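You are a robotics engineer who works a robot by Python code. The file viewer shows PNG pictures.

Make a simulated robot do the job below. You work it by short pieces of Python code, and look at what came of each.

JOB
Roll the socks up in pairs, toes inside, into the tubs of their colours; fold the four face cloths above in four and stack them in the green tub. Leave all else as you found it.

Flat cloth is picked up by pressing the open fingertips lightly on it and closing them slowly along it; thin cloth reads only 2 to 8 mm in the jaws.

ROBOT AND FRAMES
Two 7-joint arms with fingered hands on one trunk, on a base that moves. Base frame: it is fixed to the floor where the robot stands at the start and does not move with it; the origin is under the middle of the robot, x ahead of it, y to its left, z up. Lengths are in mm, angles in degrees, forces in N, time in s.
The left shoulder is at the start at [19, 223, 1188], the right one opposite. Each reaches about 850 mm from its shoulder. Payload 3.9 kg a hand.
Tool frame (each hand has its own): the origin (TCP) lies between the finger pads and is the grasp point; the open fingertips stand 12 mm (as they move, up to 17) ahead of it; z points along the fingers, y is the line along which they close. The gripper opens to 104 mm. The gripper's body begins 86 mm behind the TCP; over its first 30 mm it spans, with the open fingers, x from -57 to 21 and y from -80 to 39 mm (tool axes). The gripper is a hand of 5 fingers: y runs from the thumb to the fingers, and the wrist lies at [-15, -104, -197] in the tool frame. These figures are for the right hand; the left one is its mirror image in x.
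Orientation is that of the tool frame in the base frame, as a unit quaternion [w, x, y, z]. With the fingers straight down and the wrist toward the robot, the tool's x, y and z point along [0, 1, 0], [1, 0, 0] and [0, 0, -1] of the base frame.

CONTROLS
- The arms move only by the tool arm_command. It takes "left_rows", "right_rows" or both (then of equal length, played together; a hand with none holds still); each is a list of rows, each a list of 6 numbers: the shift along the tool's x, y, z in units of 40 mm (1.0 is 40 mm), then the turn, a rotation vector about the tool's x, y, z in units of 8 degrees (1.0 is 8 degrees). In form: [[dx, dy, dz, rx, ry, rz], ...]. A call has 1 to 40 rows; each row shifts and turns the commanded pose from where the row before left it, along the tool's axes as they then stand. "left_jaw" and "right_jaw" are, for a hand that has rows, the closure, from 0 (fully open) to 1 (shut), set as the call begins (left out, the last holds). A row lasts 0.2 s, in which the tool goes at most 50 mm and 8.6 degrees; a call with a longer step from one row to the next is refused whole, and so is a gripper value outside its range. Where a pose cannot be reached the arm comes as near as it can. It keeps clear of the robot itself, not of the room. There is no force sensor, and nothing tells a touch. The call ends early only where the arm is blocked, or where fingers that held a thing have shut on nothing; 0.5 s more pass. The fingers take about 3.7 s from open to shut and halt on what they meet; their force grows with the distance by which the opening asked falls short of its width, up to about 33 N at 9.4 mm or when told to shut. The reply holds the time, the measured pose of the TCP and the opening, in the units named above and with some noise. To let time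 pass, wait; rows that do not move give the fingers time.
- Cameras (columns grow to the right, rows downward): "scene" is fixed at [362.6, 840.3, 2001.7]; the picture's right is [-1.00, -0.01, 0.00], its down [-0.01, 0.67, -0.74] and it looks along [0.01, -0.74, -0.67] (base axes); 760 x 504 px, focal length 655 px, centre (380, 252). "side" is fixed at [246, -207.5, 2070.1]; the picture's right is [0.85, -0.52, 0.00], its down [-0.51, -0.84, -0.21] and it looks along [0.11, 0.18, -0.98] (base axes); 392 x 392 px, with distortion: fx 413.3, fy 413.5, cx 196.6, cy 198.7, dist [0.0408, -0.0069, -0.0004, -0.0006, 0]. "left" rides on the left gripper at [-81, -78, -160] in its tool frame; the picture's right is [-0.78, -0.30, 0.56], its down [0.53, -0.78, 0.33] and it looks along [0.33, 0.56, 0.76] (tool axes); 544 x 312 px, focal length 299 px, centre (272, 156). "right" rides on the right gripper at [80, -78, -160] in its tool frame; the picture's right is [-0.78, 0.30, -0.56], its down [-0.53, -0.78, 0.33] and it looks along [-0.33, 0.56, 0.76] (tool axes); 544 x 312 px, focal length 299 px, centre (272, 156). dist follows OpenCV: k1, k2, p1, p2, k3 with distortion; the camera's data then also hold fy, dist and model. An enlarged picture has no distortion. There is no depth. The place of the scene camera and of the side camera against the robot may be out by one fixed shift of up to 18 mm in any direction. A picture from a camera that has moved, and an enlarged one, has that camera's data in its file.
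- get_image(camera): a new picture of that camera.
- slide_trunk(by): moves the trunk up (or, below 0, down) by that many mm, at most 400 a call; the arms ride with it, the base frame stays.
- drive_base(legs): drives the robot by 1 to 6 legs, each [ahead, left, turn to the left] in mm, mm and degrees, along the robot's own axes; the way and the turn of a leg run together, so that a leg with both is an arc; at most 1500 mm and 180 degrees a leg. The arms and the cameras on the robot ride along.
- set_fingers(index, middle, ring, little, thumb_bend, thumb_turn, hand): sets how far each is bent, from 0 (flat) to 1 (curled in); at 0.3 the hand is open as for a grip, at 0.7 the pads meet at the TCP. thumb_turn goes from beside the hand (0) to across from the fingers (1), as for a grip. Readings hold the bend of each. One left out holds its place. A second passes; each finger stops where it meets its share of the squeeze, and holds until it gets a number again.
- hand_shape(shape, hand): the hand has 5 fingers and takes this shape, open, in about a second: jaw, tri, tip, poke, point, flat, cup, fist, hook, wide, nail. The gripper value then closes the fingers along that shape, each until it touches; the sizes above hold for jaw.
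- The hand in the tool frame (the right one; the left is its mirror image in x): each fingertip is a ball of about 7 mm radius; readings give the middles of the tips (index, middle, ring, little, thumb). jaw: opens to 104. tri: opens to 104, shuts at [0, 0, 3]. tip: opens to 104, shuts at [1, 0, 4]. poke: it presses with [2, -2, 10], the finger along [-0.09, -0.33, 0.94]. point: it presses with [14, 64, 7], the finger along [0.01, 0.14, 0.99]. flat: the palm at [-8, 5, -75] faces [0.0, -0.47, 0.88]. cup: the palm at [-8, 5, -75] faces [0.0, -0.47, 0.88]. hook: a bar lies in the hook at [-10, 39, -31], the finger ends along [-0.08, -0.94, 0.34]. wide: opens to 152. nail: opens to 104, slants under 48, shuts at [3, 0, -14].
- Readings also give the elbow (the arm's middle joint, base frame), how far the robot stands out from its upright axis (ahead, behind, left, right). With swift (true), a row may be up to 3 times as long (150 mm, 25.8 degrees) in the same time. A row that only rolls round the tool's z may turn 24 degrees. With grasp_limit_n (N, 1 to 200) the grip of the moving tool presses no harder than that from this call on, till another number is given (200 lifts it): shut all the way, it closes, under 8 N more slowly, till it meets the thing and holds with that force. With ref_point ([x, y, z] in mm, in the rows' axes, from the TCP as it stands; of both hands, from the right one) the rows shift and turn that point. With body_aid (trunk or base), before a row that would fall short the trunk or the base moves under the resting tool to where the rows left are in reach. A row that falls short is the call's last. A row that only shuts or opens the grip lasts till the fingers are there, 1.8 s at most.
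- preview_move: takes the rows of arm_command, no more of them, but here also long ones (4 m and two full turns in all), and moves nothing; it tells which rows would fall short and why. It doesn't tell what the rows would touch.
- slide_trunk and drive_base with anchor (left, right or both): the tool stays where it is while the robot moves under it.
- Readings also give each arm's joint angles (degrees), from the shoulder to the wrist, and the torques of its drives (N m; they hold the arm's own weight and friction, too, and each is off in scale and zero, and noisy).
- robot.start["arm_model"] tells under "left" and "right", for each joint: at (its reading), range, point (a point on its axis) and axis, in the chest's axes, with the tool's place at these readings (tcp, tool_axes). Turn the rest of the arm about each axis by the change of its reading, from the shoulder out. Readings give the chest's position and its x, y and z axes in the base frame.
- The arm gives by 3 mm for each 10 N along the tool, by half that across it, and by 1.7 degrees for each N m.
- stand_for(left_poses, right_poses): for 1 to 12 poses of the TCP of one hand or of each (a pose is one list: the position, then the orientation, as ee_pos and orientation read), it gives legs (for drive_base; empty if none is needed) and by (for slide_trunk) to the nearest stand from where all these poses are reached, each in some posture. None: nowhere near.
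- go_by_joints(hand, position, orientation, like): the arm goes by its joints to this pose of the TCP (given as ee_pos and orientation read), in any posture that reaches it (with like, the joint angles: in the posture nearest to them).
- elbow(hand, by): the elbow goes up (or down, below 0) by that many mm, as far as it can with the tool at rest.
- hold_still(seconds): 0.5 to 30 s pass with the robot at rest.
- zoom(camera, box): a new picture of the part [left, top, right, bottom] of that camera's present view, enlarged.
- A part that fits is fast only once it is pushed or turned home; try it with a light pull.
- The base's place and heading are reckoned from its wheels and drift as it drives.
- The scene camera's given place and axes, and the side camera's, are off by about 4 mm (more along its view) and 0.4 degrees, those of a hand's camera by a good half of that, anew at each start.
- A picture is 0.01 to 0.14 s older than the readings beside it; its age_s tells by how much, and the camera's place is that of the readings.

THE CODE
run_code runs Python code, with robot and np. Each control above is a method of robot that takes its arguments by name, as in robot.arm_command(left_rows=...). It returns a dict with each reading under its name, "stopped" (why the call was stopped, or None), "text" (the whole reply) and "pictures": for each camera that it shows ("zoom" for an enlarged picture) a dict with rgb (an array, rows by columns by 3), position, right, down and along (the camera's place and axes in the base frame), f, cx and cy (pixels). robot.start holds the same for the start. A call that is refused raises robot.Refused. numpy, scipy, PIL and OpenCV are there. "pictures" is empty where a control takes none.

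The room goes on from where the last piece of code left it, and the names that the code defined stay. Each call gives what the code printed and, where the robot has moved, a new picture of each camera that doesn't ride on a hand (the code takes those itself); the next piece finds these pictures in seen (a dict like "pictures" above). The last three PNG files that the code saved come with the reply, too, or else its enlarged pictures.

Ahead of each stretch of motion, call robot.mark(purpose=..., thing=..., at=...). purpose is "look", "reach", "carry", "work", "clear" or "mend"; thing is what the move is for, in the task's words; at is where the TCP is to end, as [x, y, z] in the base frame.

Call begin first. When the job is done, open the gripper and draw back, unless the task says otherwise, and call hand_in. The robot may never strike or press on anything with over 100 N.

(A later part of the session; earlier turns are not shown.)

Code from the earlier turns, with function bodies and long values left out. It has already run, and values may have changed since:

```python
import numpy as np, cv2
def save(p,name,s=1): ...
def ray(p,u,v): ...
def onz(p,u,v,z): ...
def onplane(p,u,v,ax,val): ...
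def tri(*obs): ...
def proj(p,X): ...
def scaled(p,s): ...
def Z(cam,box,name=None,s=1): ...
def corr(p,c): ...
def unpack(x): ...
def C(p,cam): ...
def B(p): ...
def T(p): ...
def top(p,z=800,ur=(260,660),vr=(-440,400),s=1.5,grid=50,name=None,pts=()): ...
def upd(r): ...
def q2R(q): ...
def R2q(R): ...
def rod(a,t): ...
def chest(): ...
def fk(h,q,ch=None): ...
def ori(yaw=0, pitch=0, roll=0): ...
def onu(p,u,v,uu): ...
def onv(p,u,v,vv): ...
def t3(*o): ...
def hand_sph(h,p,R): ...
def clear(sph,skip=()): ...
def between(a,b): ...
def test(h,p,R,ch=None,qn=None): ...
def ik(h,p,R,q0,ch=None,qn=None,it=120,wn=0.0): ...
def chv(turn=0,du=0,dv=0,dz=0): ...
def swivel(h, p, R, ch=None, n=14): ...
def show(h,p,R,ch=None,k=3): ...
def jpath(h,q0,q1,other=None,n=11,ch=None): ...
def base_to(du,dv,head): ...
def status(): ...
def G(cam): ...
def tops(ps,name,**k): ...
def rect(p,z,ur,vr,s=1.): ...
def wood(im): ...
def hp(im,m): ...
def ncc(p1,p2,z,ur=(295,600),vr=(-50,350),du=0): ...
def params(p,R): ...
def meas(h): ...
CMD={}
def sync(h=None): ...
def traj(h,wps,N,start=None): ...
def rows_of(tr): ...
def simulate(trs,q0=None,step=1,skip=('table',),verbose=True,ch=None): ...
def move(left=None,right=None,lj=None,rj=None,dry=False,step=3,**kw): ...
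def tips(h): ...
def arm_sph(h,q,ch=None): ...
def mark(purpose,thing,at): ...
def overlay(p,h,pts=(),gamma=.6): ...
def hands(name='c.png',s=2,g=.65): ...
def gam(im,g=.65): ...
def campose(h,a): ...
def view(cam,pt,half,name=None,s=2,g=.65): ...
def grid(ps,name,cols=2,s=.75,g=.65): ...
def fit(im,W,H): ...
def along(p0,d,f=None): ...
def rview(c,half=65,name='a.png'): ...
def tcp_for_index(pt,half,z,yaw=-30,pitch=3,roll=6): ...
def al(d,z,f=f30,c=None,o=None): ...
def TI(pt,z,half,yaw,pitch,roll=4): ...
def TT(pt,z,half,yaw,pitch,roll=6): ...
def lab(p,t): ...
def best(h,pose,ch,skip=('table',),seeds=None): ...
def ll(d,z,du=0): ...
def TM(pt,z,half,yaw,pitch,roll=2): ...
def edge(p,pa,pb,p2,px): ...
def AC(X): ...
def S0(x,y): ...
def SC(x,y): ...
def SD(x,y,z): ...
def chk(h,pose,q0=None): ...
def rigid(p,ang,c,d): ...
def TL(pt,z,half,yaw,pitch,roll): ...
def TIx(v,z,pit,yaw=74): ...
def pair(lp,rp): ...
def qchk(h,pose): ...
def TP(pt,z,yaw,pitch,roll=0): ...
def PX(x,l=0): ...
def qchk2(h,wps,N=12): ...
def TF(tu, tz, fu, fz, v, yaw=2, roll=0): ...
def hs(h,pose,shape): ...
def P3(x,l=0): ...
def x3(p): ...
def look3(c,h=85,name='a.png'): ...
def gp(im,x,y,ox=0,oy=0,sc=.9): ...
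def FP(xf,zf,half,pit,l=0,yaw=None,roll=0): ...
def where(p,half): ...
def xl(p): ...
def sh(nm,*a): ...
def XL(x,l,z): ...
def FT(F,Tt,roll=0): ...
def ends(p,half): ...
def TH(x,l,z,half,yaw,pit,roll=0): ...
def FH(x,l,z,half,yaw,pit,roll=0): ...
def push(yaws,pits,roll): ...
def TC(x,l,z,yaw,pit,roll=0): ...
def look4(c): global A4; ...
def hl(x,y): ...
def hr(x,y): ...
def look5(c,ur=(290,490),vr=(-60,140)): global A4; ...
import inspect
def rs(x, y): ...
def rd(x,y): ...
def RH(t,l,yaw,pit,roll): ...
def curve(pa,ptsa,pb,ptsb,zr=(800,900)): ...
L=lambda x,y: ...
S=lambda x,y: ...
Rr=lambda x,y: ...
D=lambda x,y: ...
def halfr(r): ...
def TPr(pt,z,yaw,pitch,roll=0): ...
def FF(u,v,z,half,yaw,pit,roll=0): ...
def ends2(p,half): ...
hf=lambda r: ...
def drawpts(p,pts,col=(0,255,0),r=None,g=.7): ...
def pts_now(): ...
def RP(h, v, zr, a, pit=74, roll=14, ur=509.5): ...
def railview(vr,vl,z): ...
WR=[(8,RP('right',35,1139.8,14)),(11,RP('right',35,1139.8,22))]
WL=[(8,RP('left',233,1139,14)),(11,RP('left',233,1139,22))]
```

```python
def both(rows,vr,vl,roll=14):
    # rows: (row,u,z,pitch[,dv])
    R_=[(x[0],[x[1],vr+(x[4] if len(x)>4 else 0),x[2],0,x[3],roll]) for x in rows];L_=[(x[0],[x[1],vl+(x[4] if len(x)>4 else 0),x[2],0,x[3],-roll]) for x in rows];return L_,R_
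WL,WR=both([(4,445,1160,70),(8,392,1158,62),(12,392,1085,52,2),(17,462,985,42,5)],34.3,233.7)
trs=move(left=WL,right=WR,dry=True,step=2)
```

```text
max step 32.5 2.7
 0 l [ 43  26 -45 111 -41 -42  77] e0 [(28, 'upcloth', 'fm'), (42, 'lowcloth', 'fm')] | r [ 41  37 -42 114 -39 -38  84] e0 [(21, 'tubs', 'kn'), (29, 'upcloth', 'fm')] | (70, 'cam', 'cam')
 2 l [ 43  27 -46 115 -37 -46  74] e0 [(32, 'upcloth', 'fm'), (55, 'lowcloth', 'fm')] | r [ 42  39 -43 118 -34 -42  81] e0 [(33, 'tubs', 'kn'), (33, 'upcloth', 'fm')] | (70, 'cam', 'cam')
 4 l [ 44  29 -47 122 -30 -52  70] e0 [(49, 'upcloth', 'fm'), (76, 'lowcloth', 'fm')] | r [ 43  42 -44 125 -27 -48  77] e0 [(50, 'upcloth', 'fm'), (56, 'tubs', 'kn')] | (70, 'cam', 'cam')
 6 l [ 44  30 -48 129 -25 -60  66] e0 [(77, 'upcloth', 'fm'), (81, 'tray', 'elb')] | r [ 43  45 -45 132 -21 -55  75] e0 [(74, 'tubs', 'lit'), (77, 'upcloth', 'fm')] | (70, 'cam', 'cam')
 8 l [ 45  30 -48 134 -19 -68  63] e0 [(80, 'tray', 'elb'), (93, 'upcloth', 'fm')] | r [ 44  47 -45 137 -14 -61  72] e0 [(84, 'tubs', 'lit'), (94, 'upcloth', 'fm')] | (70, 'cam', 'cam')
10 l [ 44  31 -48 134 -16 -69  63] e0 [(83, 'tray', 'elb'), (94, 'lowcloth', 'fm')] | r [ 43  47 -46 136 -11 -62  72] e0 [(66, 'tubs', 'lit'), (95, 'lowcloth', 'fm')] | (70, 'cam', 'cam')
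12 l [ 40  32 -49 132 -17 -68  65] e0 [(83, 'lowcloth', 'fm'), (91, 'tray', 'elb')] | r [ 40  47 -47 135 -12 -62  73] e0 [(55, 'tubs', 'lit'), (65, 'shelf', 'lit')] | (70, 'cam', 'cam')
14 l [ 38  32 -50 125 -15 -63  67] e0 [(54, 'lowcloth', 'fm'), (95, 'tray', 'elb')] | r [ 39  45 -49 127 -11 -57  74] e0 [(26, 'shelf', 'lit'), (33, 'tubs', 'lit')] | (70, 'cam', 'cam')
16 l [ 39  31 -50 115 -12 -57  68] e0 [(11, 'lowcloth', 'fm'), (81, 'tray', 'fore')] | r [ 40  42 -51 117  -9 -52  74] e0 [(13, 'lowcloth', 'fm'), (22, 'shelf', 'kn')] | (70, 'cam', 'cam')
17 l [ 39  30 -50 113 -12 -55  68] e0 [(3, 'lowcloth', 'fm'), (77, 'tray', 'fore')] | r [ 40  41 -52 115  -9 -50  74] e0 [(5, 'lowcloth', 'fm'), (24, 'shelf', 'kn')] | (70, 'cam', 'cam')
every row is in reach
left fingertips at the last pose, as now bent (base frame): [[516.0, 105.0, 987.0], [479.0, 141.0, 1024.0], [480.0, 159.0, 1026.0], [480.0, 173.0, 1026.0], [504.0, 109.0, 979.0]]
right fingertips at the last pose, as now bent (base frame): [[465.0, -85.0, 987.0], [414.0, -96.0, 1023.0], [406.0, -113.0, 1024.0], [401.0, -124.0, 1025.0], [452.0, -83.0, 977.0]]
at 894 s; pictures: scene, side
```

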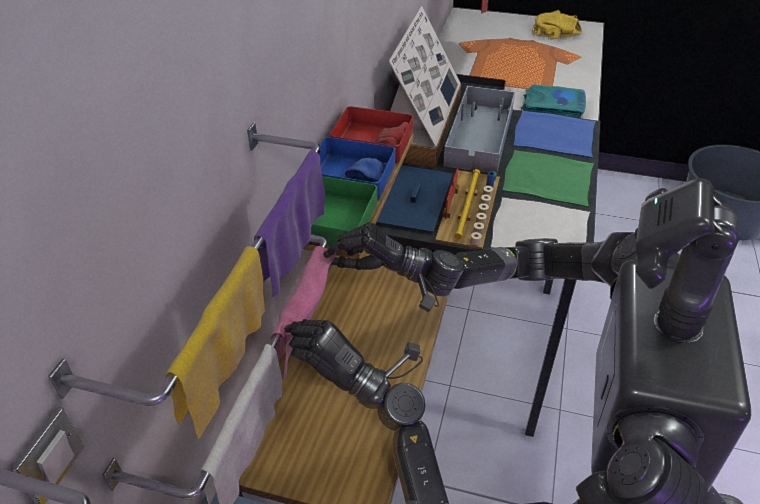

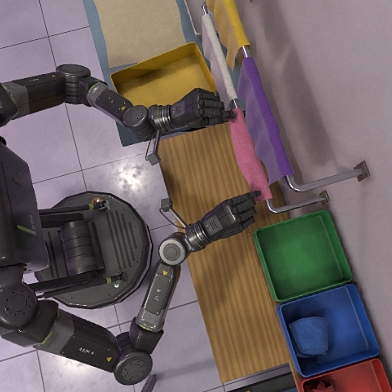

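```python
WL,WR=both([(4,445,1160,70),(9,390,1158,62),(13,385,1075,52,2),(17,415,990,44,5),(21,470,945,42,6)],34.3,233.7)
mark('carry','pink face cloth',WR[-1][1])
r=move(left=WL,right=WR)
V=[view('scene',(470,140,890),140,s=1),view('side',(470,140,890),160,s=1),C(G('left'),'left'),C(G('right'),'right')]
grid(V,'a.png',cols=2,s=.9);a,s,l,b=V
```

```text
left at [470.5 241.1 945.   -0.   41.7 -14.1] off [ 0.5  1.4  0.  -0.  -0.3 -0.1] gap 1.4 elb [ 85. 538. 956.]
right at [4.707e+02 3.910e+01 9.440e+02 3.000e-01 4.200e+01 1.380e+01] off [ 0.7 -1.2 -1.   0.3 -0.  -0.2] gap 4.3 elb [  74. -254.  981.]
at 899 s; pictures: scene, side, a.png
```

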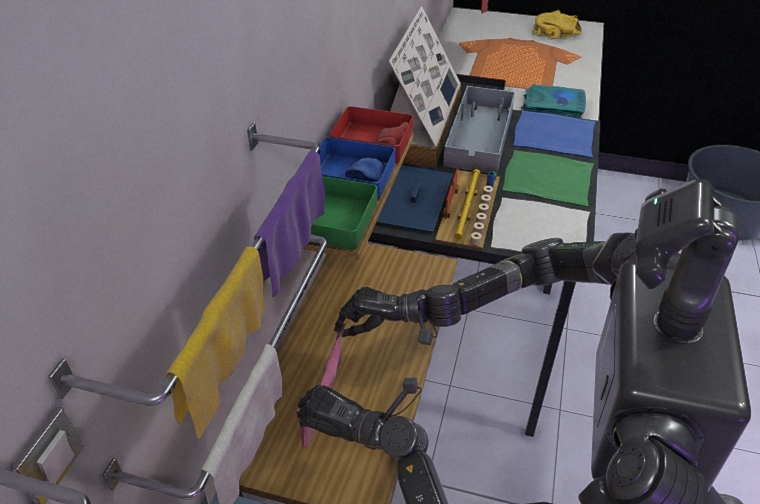

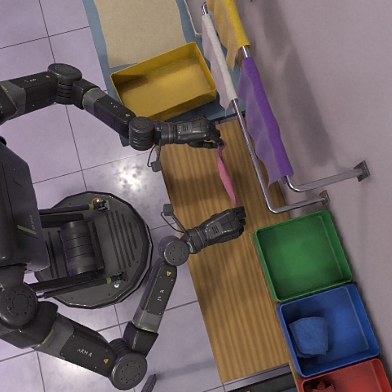

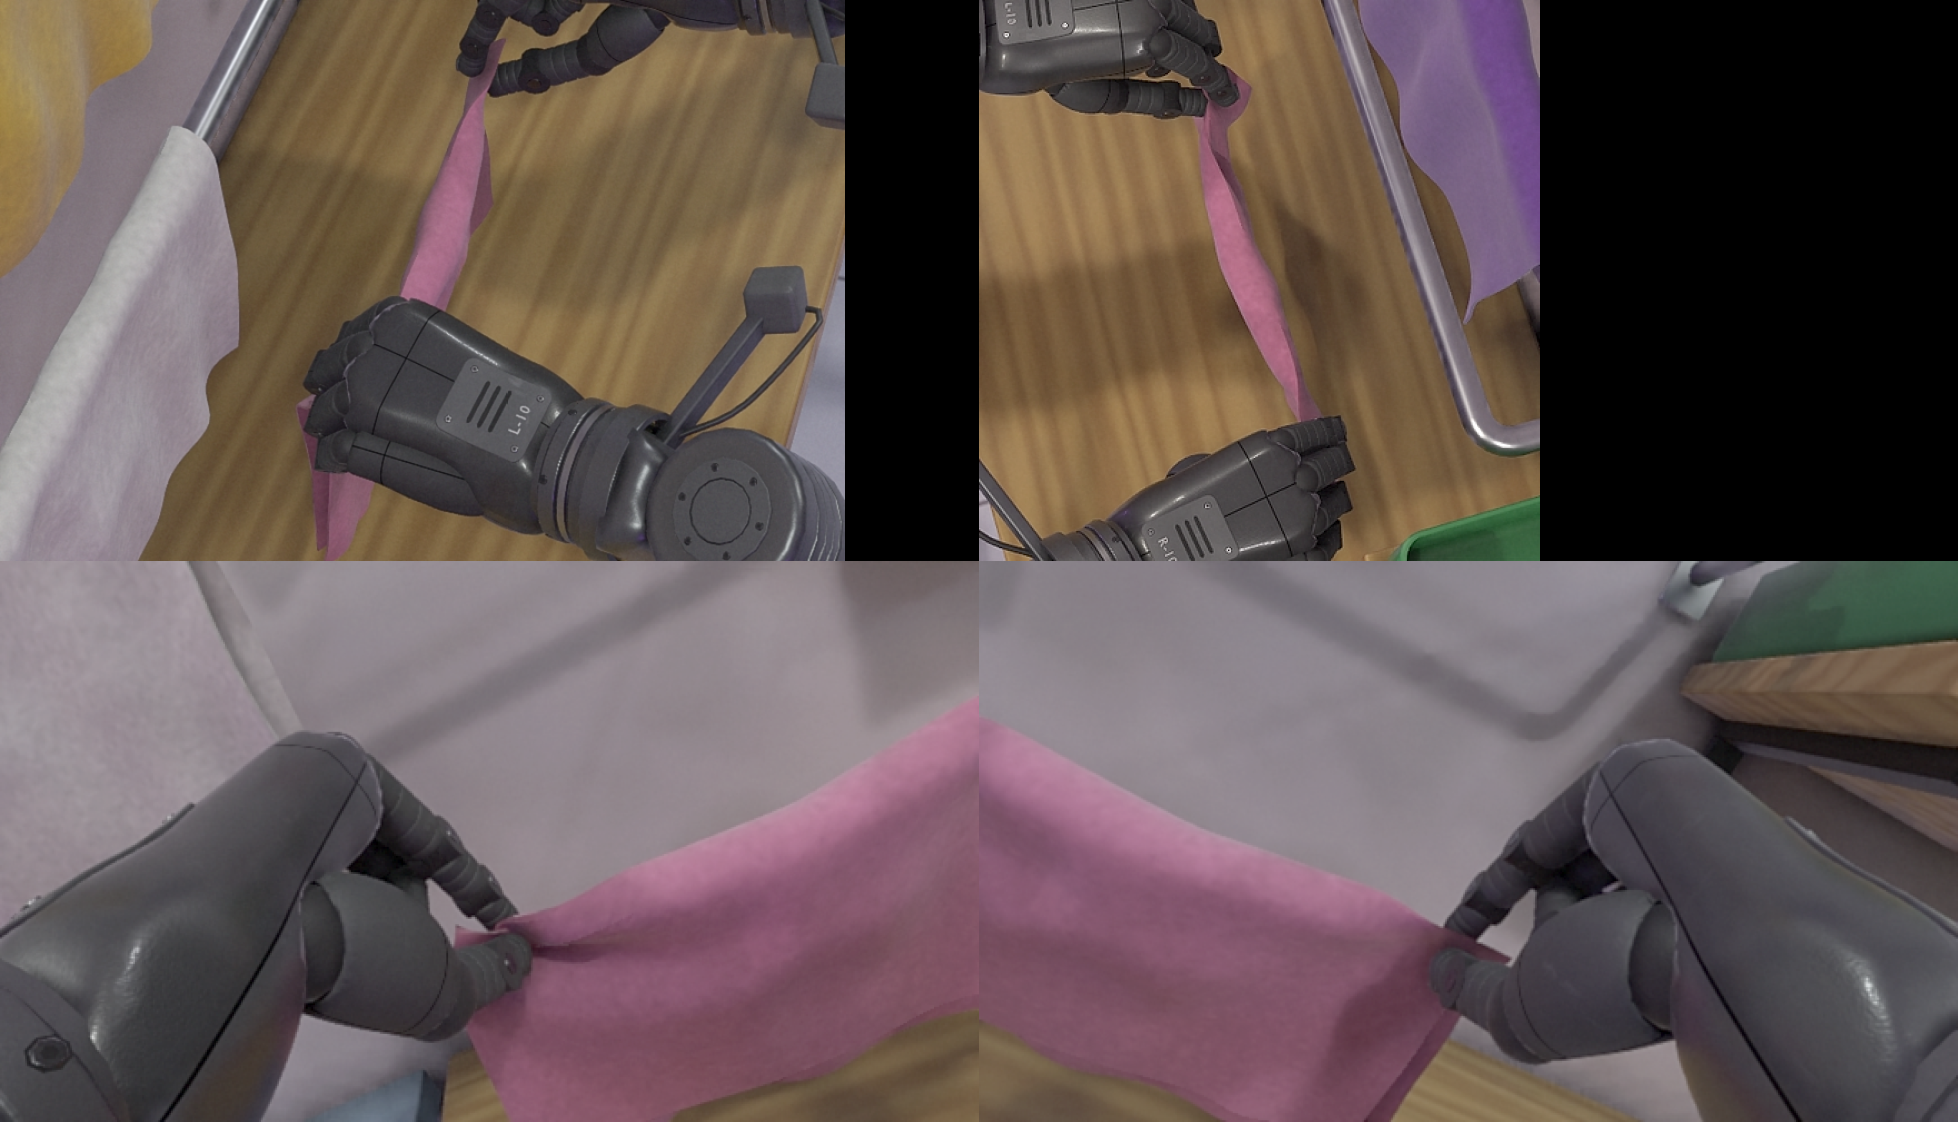

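```python
WL,WR=both([(3,476,918,38),(7,444,882,30),(11,394,842,19),(14,360,819,10),(16,352,813,7)],40.3,239.7)
trs={'left':traj('left',WL,16),'right':traj('right',WR,16)};simulate(trs,step=4)
mark('work','pink face cloth',WR[-1][1])
r=move(left=WL,right=WR)
print(np.round(tips('left')[[0,4]],1),np.round(tips('right')[[0,4]],1))
V=[view('scene',(400,140,805),130,s=1),view('side',(400,140,805),160,s=1),C(G('left'),'left'),C(G('right'),'right')]
grid(V,'a.png',cols=2,s=.9);a,s,l,b=V
```

```text
0 l [ 36  30 -51 107 -17 -50  72] e0 [(7, 'lowcloth', 'fm'), (53, 'tray', 'fore')] | r [ 37  39 -52 109 -15 -46  78] e0 [(7, 'lowcloth', 'fm'), (59, 'shelf', 'kn')] | (70, 'cam', 'cam')
 4 l [ 37  29 -53 103 -13 -49  71] e0 [(41, 'lowcloth', 'fm'), (42, 'tray', 'fore')] | r [ 38  39 -55 105 -10 -45  76] e0 [(41, 'lowcloth', 'fm'), (90, 'shelf', 'palm')] | (70, 'cam', 'cam')
 8 l [ 34  31 -54 107  -6 -55  70] e0 [(42, 'tray', 'fore'), (87, 'lowcloth', 'kn')] | r [ 36  41 -57 109  -3 -50  75] e0 [(87, 'lowcloth', 'kn'), (127, 'shelf', 'palm')] | (70, 'cam', 'cam')
12 l [ 32  33 -56 111   3 -62  69] e0 [(46, 'tray', 'fore'), (81, 'ltable', 'kn')] | r [ 35  44 -59 113   7 -56  74] e0 [(139, 'lowcloth', 'kn'), (164, 'shelf', 'heel')] | (70, 'cam', 'cam')
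16 l [ 32  33 -56 112  11 -67  68] e0 [(49, 'tray', 'fore'), (70, 'ltable', 'kn')] | r [ 36  44 -61 114  16 -60  72] e0 [(167, 'lowcloth', 'kn'), (177, 'rtable', 'elb')] | (70, 'cam', 'cam')
left at [352.  241.1 814.2   0.    7.2 -14. ] off [-0.   1.4  1.2  0.   0.2  0. ] gap 1.2 elb [ 59. 554. 950.]
right at [ 3.528e+02  3.890e+01  8.132e+02 -2.000e-01  7.100e+00  1.390e+01] off [ 0.8 -1.4  0.2 -0.2  0.1 -0.1] gap 4.3 elb [  55. -273.  988.]
[[358.7 238.5 811. ]
 [344.1 239.6 811.2]] [[360.5  40.2 811.7]
 [344.4  39.6 809.1]]
at 903 s; pictures: scene, side, a.png
```

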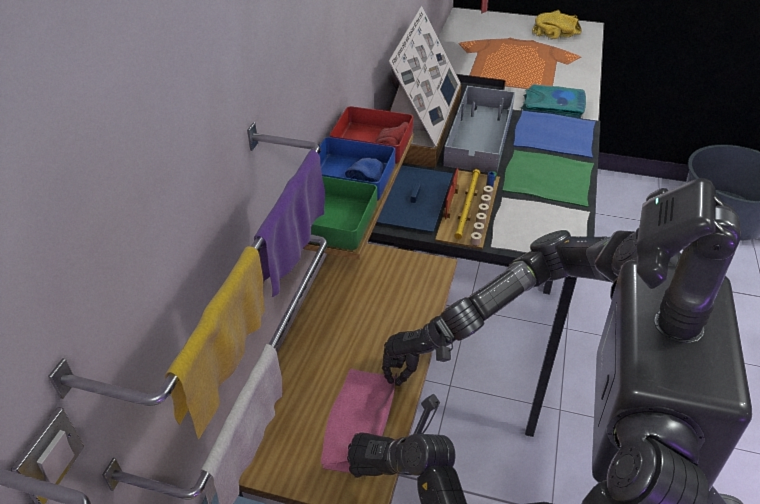

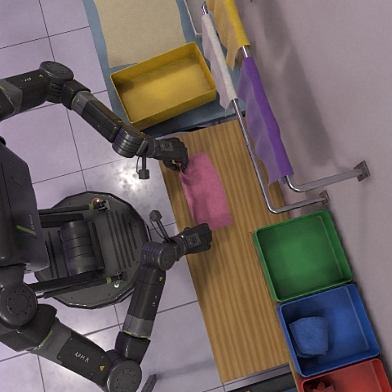

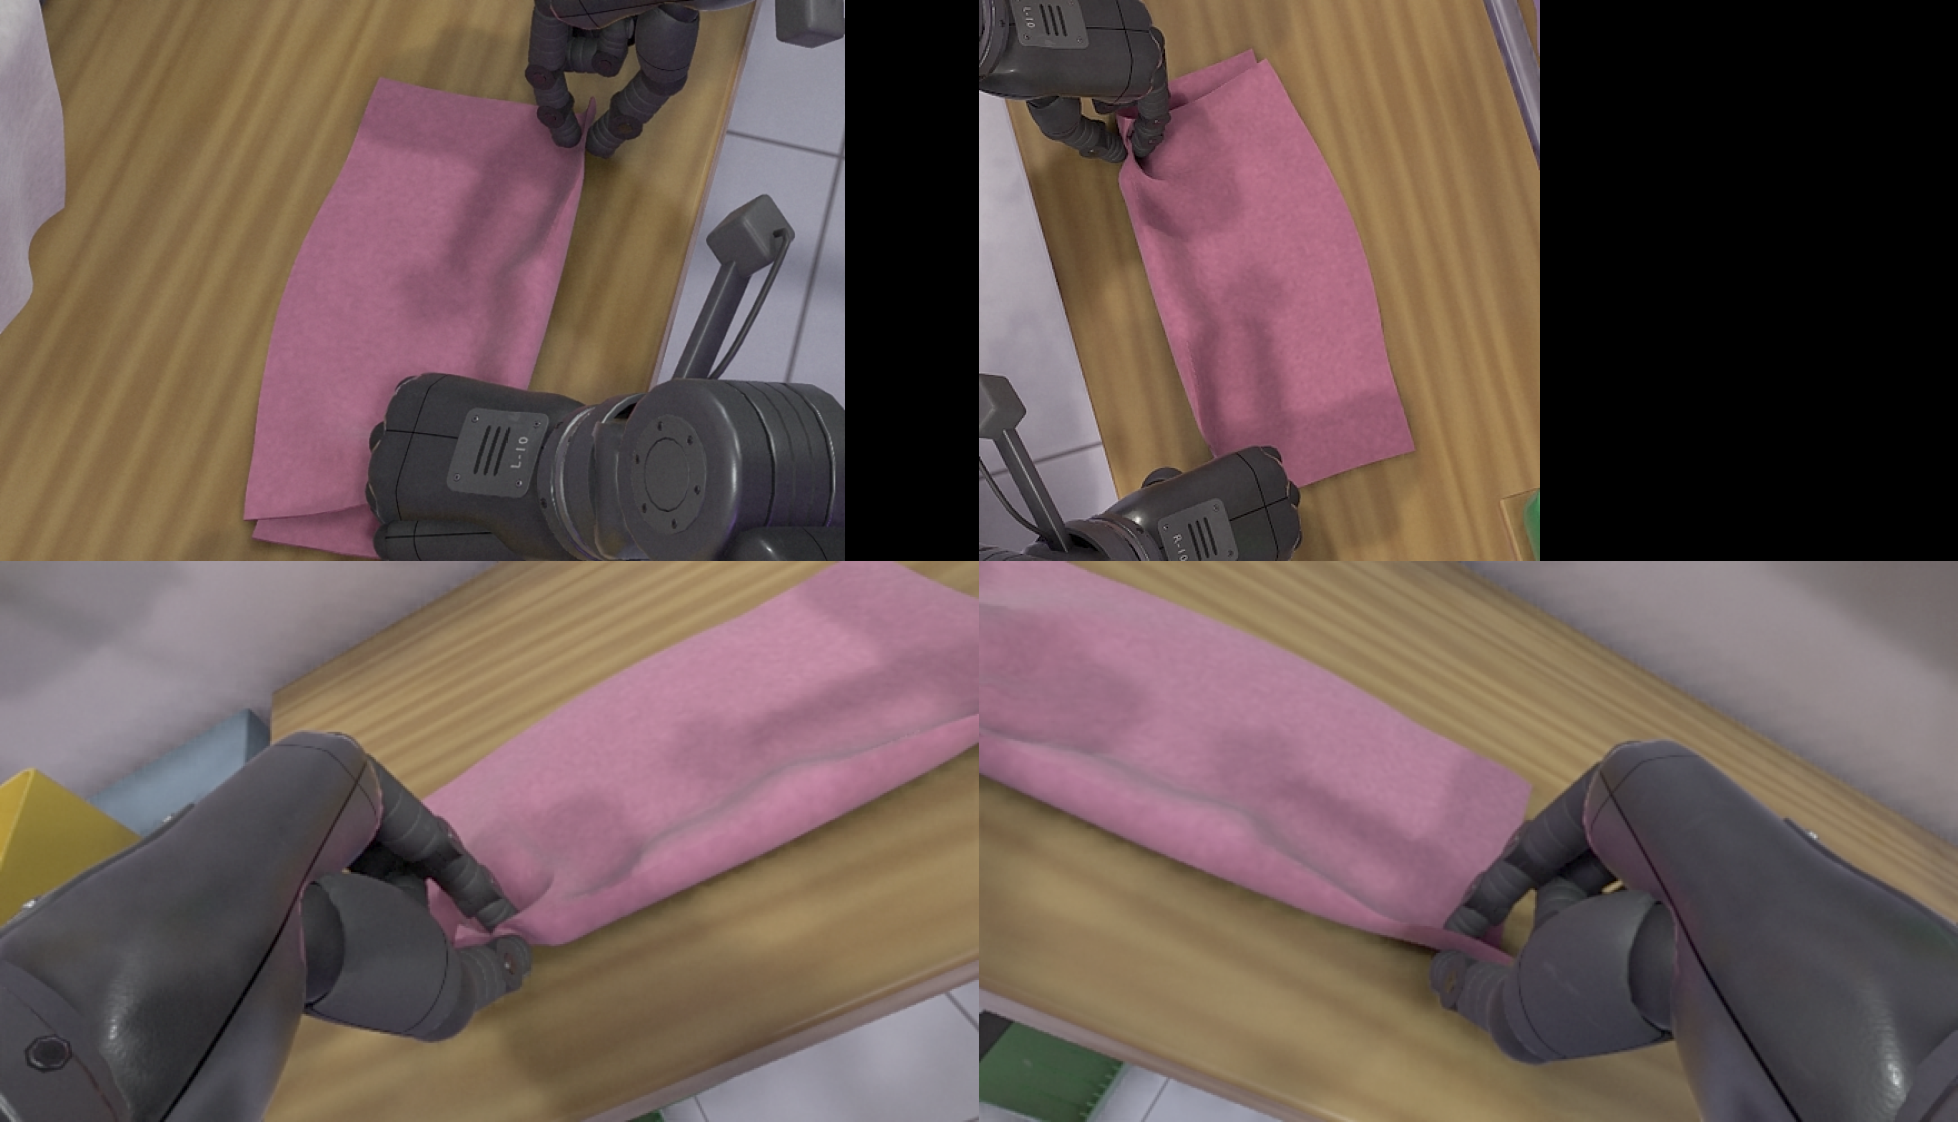

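```python
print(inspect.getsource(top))
print('top far L',t3(S(245,519),D(1267,59)))
print('bot far L',t3(S(251,539),D(1252,49)))
print('top far R',t3(S(380,77),D(1414,451),Rr(1531,786)))
def tops(ur=(310,490),vr=(-10,290),z=806,sc=3,name='b.png'):
    c=(np.mean(ur),np.mean(vr),z);hh=max(ur[1]-ur[0],vr[1]-vr[0])/2+25
    i1=top(view('side',c,hh,s=1.5),z=z,ur=ur,vr=vr,s=sc,grid=20);i2=top(view('scene',c,hh*.85,s=1.5),z=z,ur=ur,vr=vr,s=sc,grid=20)
    im=np.hstack([np.array(i1),np.array(i2)]);save(im,name);return im.shape
print(tops())
v1=view('left',(352,150,812),45,name='c.png',s=1.8,g=.6)
```

```text
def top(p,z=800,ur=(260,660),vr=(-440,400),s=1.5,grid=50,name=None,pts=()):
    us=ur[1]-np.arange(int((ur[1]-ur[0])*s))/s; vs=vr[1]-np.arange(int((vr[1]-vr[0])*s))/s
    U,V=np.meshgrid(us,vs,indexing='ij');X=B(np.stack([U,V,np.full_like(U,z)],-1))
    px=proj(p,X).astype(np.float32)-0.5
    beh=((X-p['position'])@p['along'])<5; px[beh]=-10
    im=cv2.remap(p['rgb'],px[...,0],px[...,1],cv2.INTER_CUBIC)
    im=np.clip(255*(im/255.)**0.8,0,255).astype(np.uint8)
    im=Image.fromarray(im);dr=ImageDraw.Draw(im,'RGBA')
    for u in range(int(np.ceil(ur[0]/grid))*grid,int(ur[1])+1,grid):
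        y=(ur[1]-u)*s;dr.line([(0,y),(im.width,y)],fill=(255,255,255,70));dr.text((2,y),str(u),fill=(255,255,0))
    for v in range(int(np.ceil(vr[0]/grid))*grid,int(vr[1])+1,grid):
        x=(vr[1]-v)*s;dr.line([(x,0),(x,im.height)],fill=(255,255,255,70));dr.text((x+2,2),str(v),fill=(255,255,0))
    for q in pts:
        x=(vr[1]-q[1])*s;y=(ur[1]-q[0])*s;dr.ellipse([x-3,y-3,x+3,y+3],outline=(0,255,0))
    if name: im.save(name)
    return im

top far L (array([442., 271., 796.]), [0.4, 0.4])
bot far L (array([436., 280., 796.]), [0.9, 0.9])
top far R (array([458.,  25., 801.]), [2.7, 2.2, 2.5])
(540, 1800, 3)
at 903 s; pictures: b.png, c.png
```

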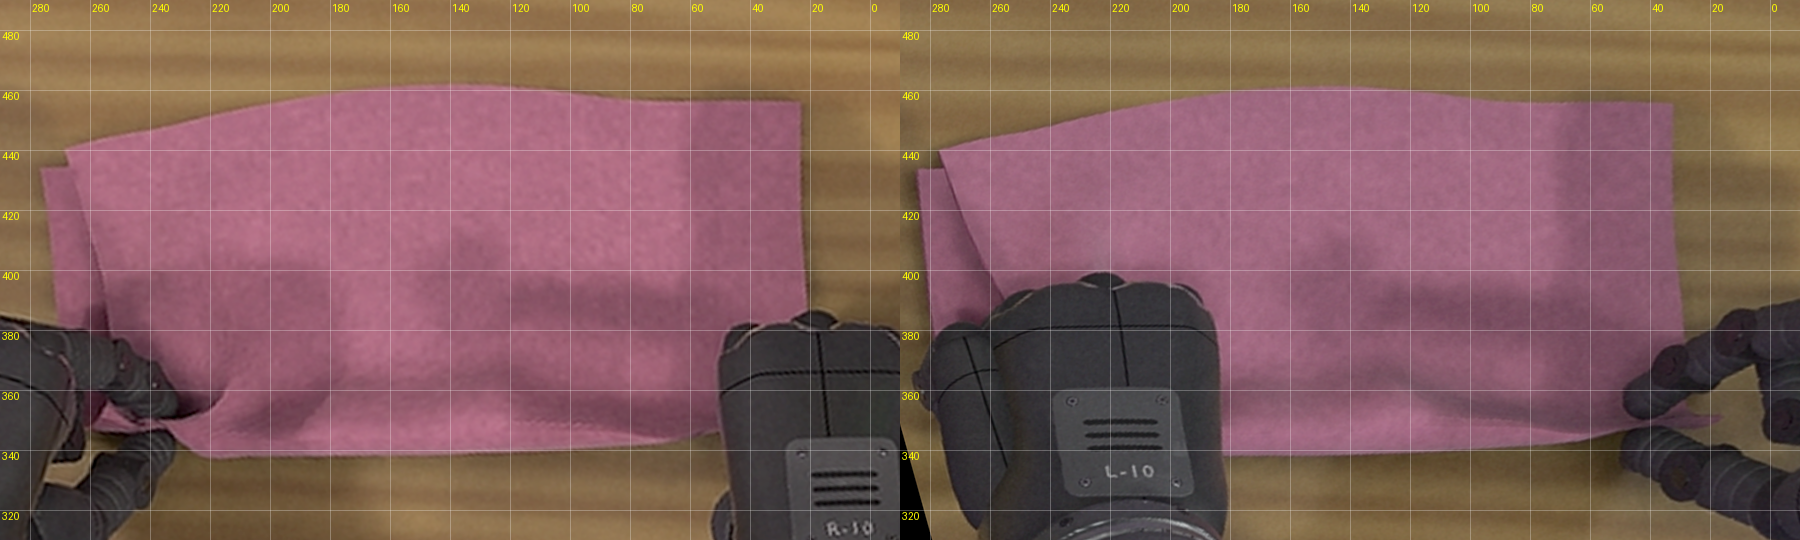

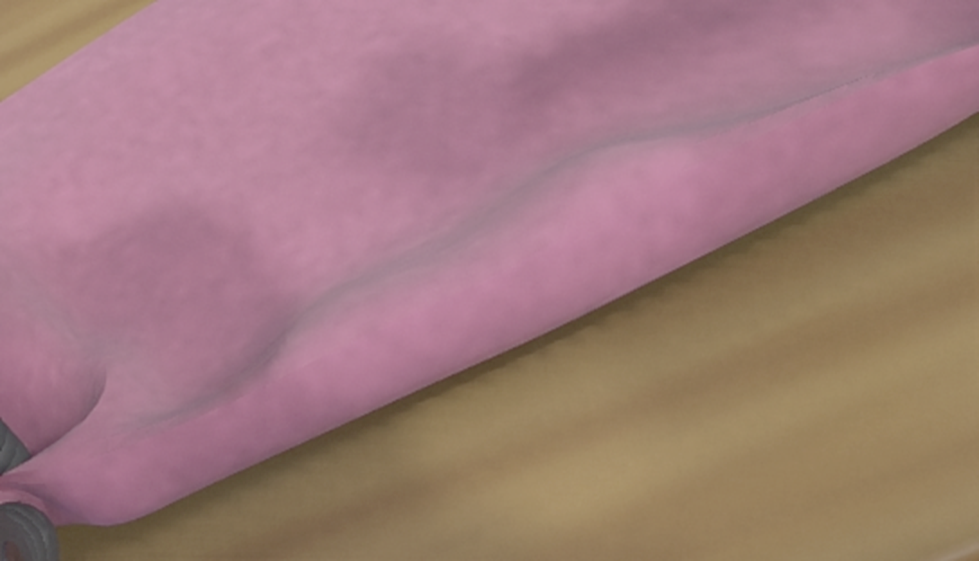

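```python
cR=CMD['right'].copy();cL=CMD['left'].copy()
WR=[(4,cR+[-9,0,0,0,0,0]),(7,cR+[-11,0,24,3,-1,0]),(14,[375,105,852,48,2,6]),(20,[396,143,838,86,0,0])]
WL=[(4,cL+[-9,0,0,0,0,0]),(7,cL+[-11,0,24,0,0,0]),(14,[335,300,900,-25,25,-12])]
trs=move(left=WL,right=WR,dry=True,step=2)
```

```text
max step 17.2 8.4
 0 l [ 32  33 -56 112  11 -67  67] e0 [(49, 'tray', 'fore'), (70, 'ltable', 'kn')] | r [ 35  44 -60 114  16 -60  71] e0 [(167, 'lowcloth', 'kn'), (177, 'rtable', 'elb')] | (70, 'cam', 'cam')
 2 l [ 31  33 -56 113  10 -67  67] e0 [(51, 'tray', 'fore'), (70, 'ltable', 'kn')] | r [ 35  44 -60 115  15 -60  72] e0 [(170, 'lowcloth', 'kn'), (176, 'rtable', 'elb')] | (70, 'cam', 'cam')
 4 l [ 31  33 -56 114  10 -68  68] e0 [(53, 'tray', 'fore'), (70, 'ltable', 'kn')] | r [ 34  45 -60 116  15 -61  72] e0 [(173, 'lowcloth', 'kn'), (175, 'rtable', 'elb')] | (70, 'cam', 'cam')
 6 l [ 32  34 -55 116  11 -70  68] e0 [(62, 'tray', 'fore'), (77, 'ltable', 'kn')] | r [ 36  46 -60 118  19 -62  70] e0 [(163, 'lowcloth', 'kn'), (174, 'shelf', 'heel')] | (73, 'cam', 'cam')
 8 l [ 33  35 -55 118  13 -71  66] e0 [(70, 'tray', 'palm'), (86, 'ltable', 'lit')] | r [ 39  47 -60 117  25 -60  65] e0 [(154, 'lowcloth', 'kn'), (162, 'shelf', 'heel')] | (83, 'cam', 'cam')
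10 l [ 33  44 -54 123  17 -60  61] e0 [(59, 'tray', 'palm'), (95, 'ltable', 'lit')] | r [ 46  45 -64 113  36 -56  51] e0 [(137, 'lowcloth', 'kn'), (143, 'shelf', 'heel')] | (124, 'cam', 'cam')
12 l [ 32  54 -53 124  22 -43  53] e0 [(52, 'tray', 'palm'), (79, 'ltable', 'thm')] | r [ 54  42 -68 105  51 -52  31] e0 [(116, 'lowcloth', 'palm'), (117, 'shelf', 'wrist')] | (158, 'fm', 'fm')
14 l [ 32  59 -54 123  26 -33  49] e0 [(47, 'tray', 'thm'), (73, 'ltable', 'thm')] | r [ 59  38 -72  98  64 -51  10] e0 [(87, 'shelf', 'wrist'), (94, 'lowcloth', 'palm')] | (145, 'fm', 'kn')
16 l [ 32  59 -54 123  26 -33  49] e0 [(47, 'tray', 'thm'), (73, 'ltable', 'thm')] | r [ 63  33 -74  89  78 -52 -14] e0 [(64, 'shelf', 'wrist'), (78, 'tubs', 'wrist')] | (125, 'fm', 'fm')
18 l [ 32  59 -54 123  26 -33  49] e0 [(47, 'tray', 'thm'), (73, 'ltable', 'thm')] | r [ 64  27 -74  79  88 -57 -36] e0 [(55, 'shelf', 'wrist'), (57, 'lowcloth', 'wrist')] | (111, 'fm', 'kn')
20 l [ 32  59 -54 123  26 -33  49] e0 [(47, 'tray', 'thm'), (73, 'ltable', 'thm')] | r [ 65  24 -74  74  91 -60 -46] e0 [(44, 'lowcloth', 'wrist'), (56, 'shelf', 'wrist')] | (107, 'fm', 'kn')
every row is in reach
left fingertips at the last pose, as now bent (base frame): [[407.0, 195.0, 900.0], [397.0, 233.0, 949.0], [406.0, 250.0, 952.0], [412.0, 261.0, 954.0], [397.0, 205.0, 895.0]]
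right fingertips at the last pose, as now bent (base frame): [[422.0, 39.0, 834.0], [427.0, 28.0, 895.0], [443.0, 20.0, 902.0], [454.0, 16.0, 907.0], [417.0, 24.0, 834.0]]
at 903 s; pictures: scene, side
```

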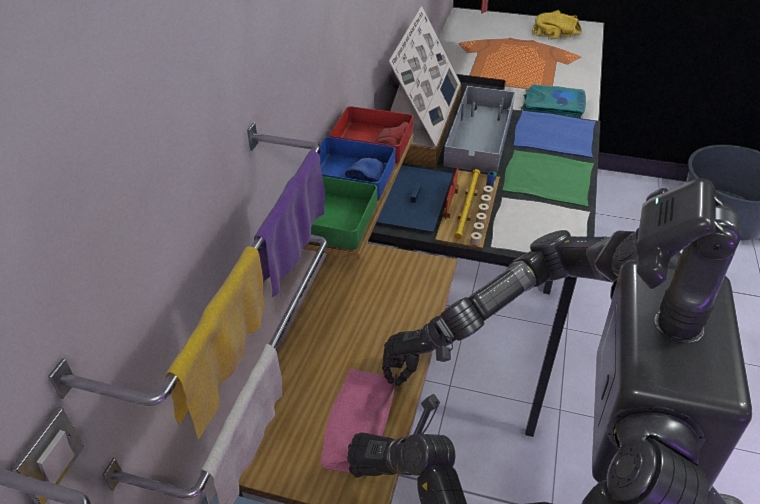

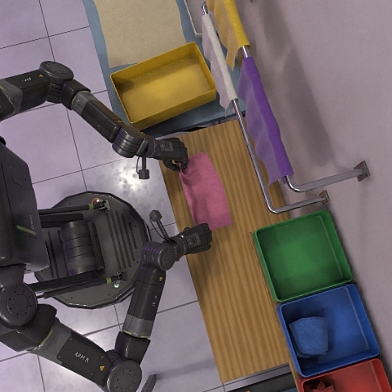

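```python
WR=[(4,cR+[-9,0,0,0,0,0]),(7,cR+[-12,0,24,3,-1,0]),(14,[372,100,852,44,2,6]),(22,[396,143,838,86,0,0])]
mark('reach','pink face cloth',WR[-1][1])
r=move(left=WL,right=WR,lj=0.66,rj=0.33)
print(np.round(tips('right')[[0,4]],1))
V=[view('scene',(400,145,805),130,s=1),view('side',(400,145,805),160,s=1),view('left',(400,145,810),110,s=1),view('right',(400,145,810),100,s=1)]
grid(V,'a.png',cols=2,s=.9);a,s,l,b=V;tops()
```

```text
left at [335.8 301.1 900.  -24.7  24.7 -12.2] off [ 0.8  1.1  0.   0.3 -0.3 -0.2] gap 37.0 elb [  11.  661. 1040.]
right at [ 3.973e+02  1.425e+02  8.366e+02  8.570e+01 -1.000e-01  3.000e-01] off [ 1.3 -0.5 -1.4 -0.3 -0.1  0.3] gap 71.3 elb [ 185. -172. 1051.]
[[400.5 183.9 832.8]
 [393.8 100.1 832.9]]
at 908 s; pictures: scene, side, a.png, b.png
```

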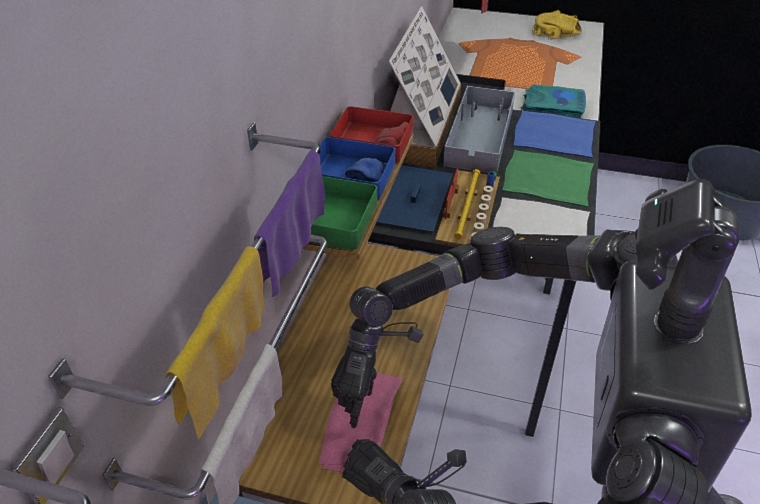

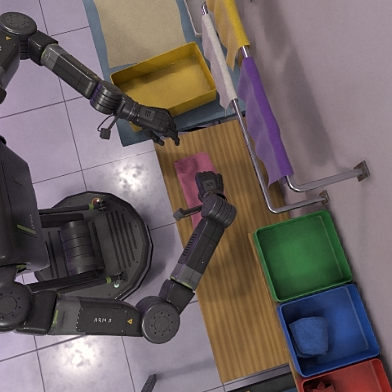

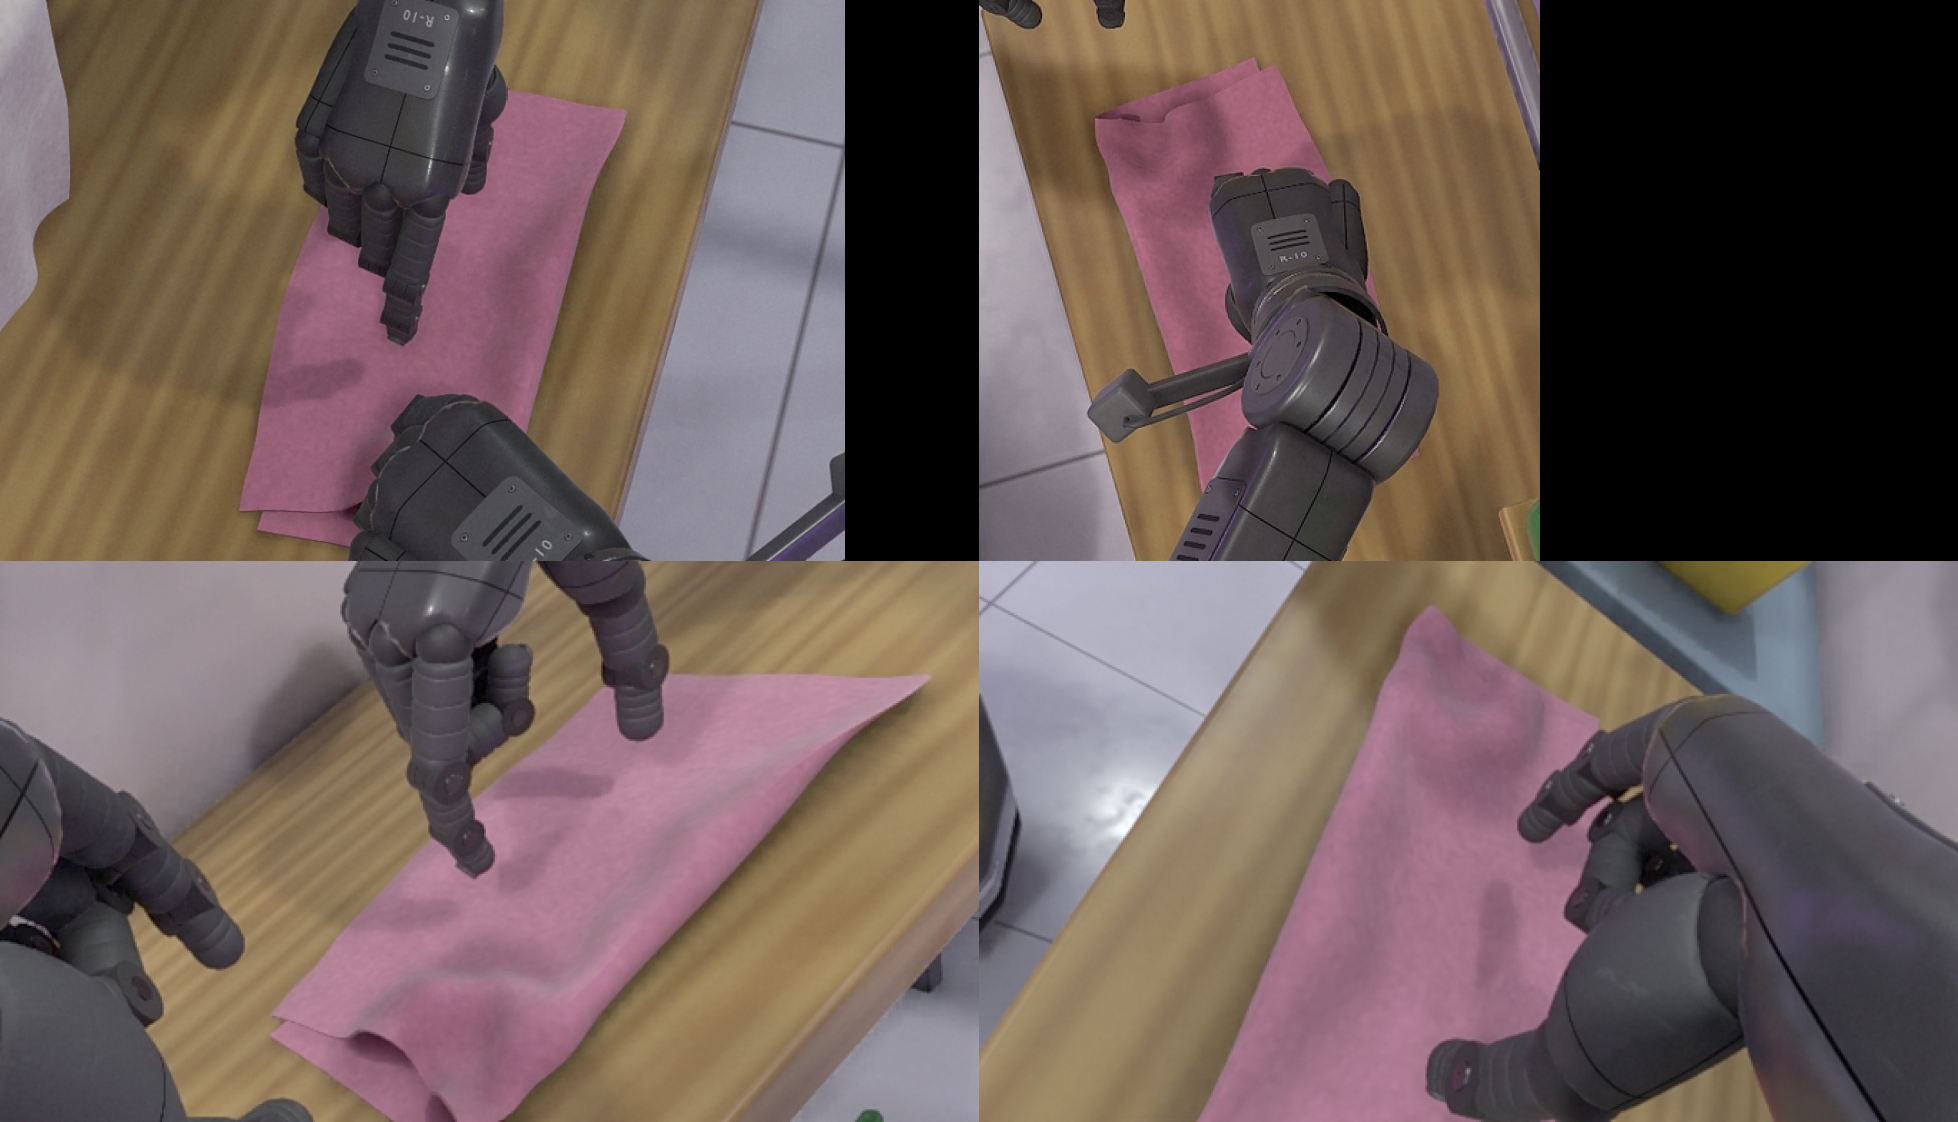

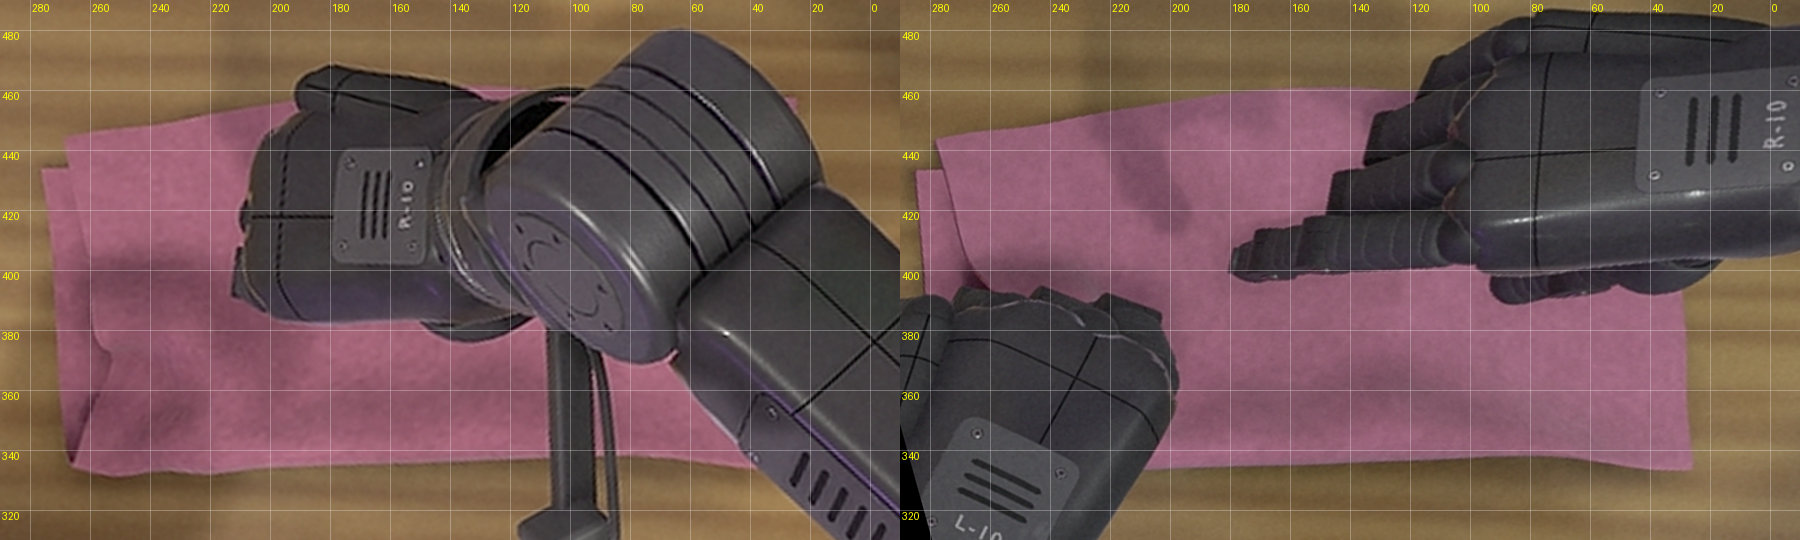

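```python
WR=[(3,[398,148.5,817,89,0,0]),(5,[398,148.5,811.5,90,0,0])]
mark('reach','pink face cloth',WR[-1][1])
r=move(right=WR)
print(np.round(tips('right')[[0,4]],1))
def lk(c,h=110):
    global a,s,l,b
    V=[view('scene',c,h+15,s=1),view('side',c,h+40,s=1),view('left',c,h-15,s=1),view('right',c,h-20,s=1)]
    grid(V,'a.png',cols=2,s=.9);a,s,l,b=V
r=move(right=[(10,[398,148.5,811.5,90,0,0]),(18,[398,148.5,812.5,90,0,0])],rj=1,grasp_limit_n=7)
print(np.round(tips('right')[[0,4]],1));lk((400,148,815),100)
```

```text
right at [ 3.990e+02  1.483e+02  8.123e+02  8.960e+01 -0.000e+00  1.000e-01] off [ 1.  -0.2  0.8 -0.4 -0.   0.1] gap 70.8 elb [ 186. -155. 1041.]
[[399.4 189.8 808.5]
 [398.4 105.8 808.6]]
right at [ 3.992e+02  1.481e+02  8.136e+02  8.960e+01 -1.000e-01 -0.000e+00] off [ 1.2 -0.4  1.1 -0.4 -0.1 -0. ] gap 0.0 elb [ 186. -156. 1042.]
[[394.1 147.7 810.2]
 [398.7 131.9 809.5]]
at 917 s; pictures: scene, side, a.png
```

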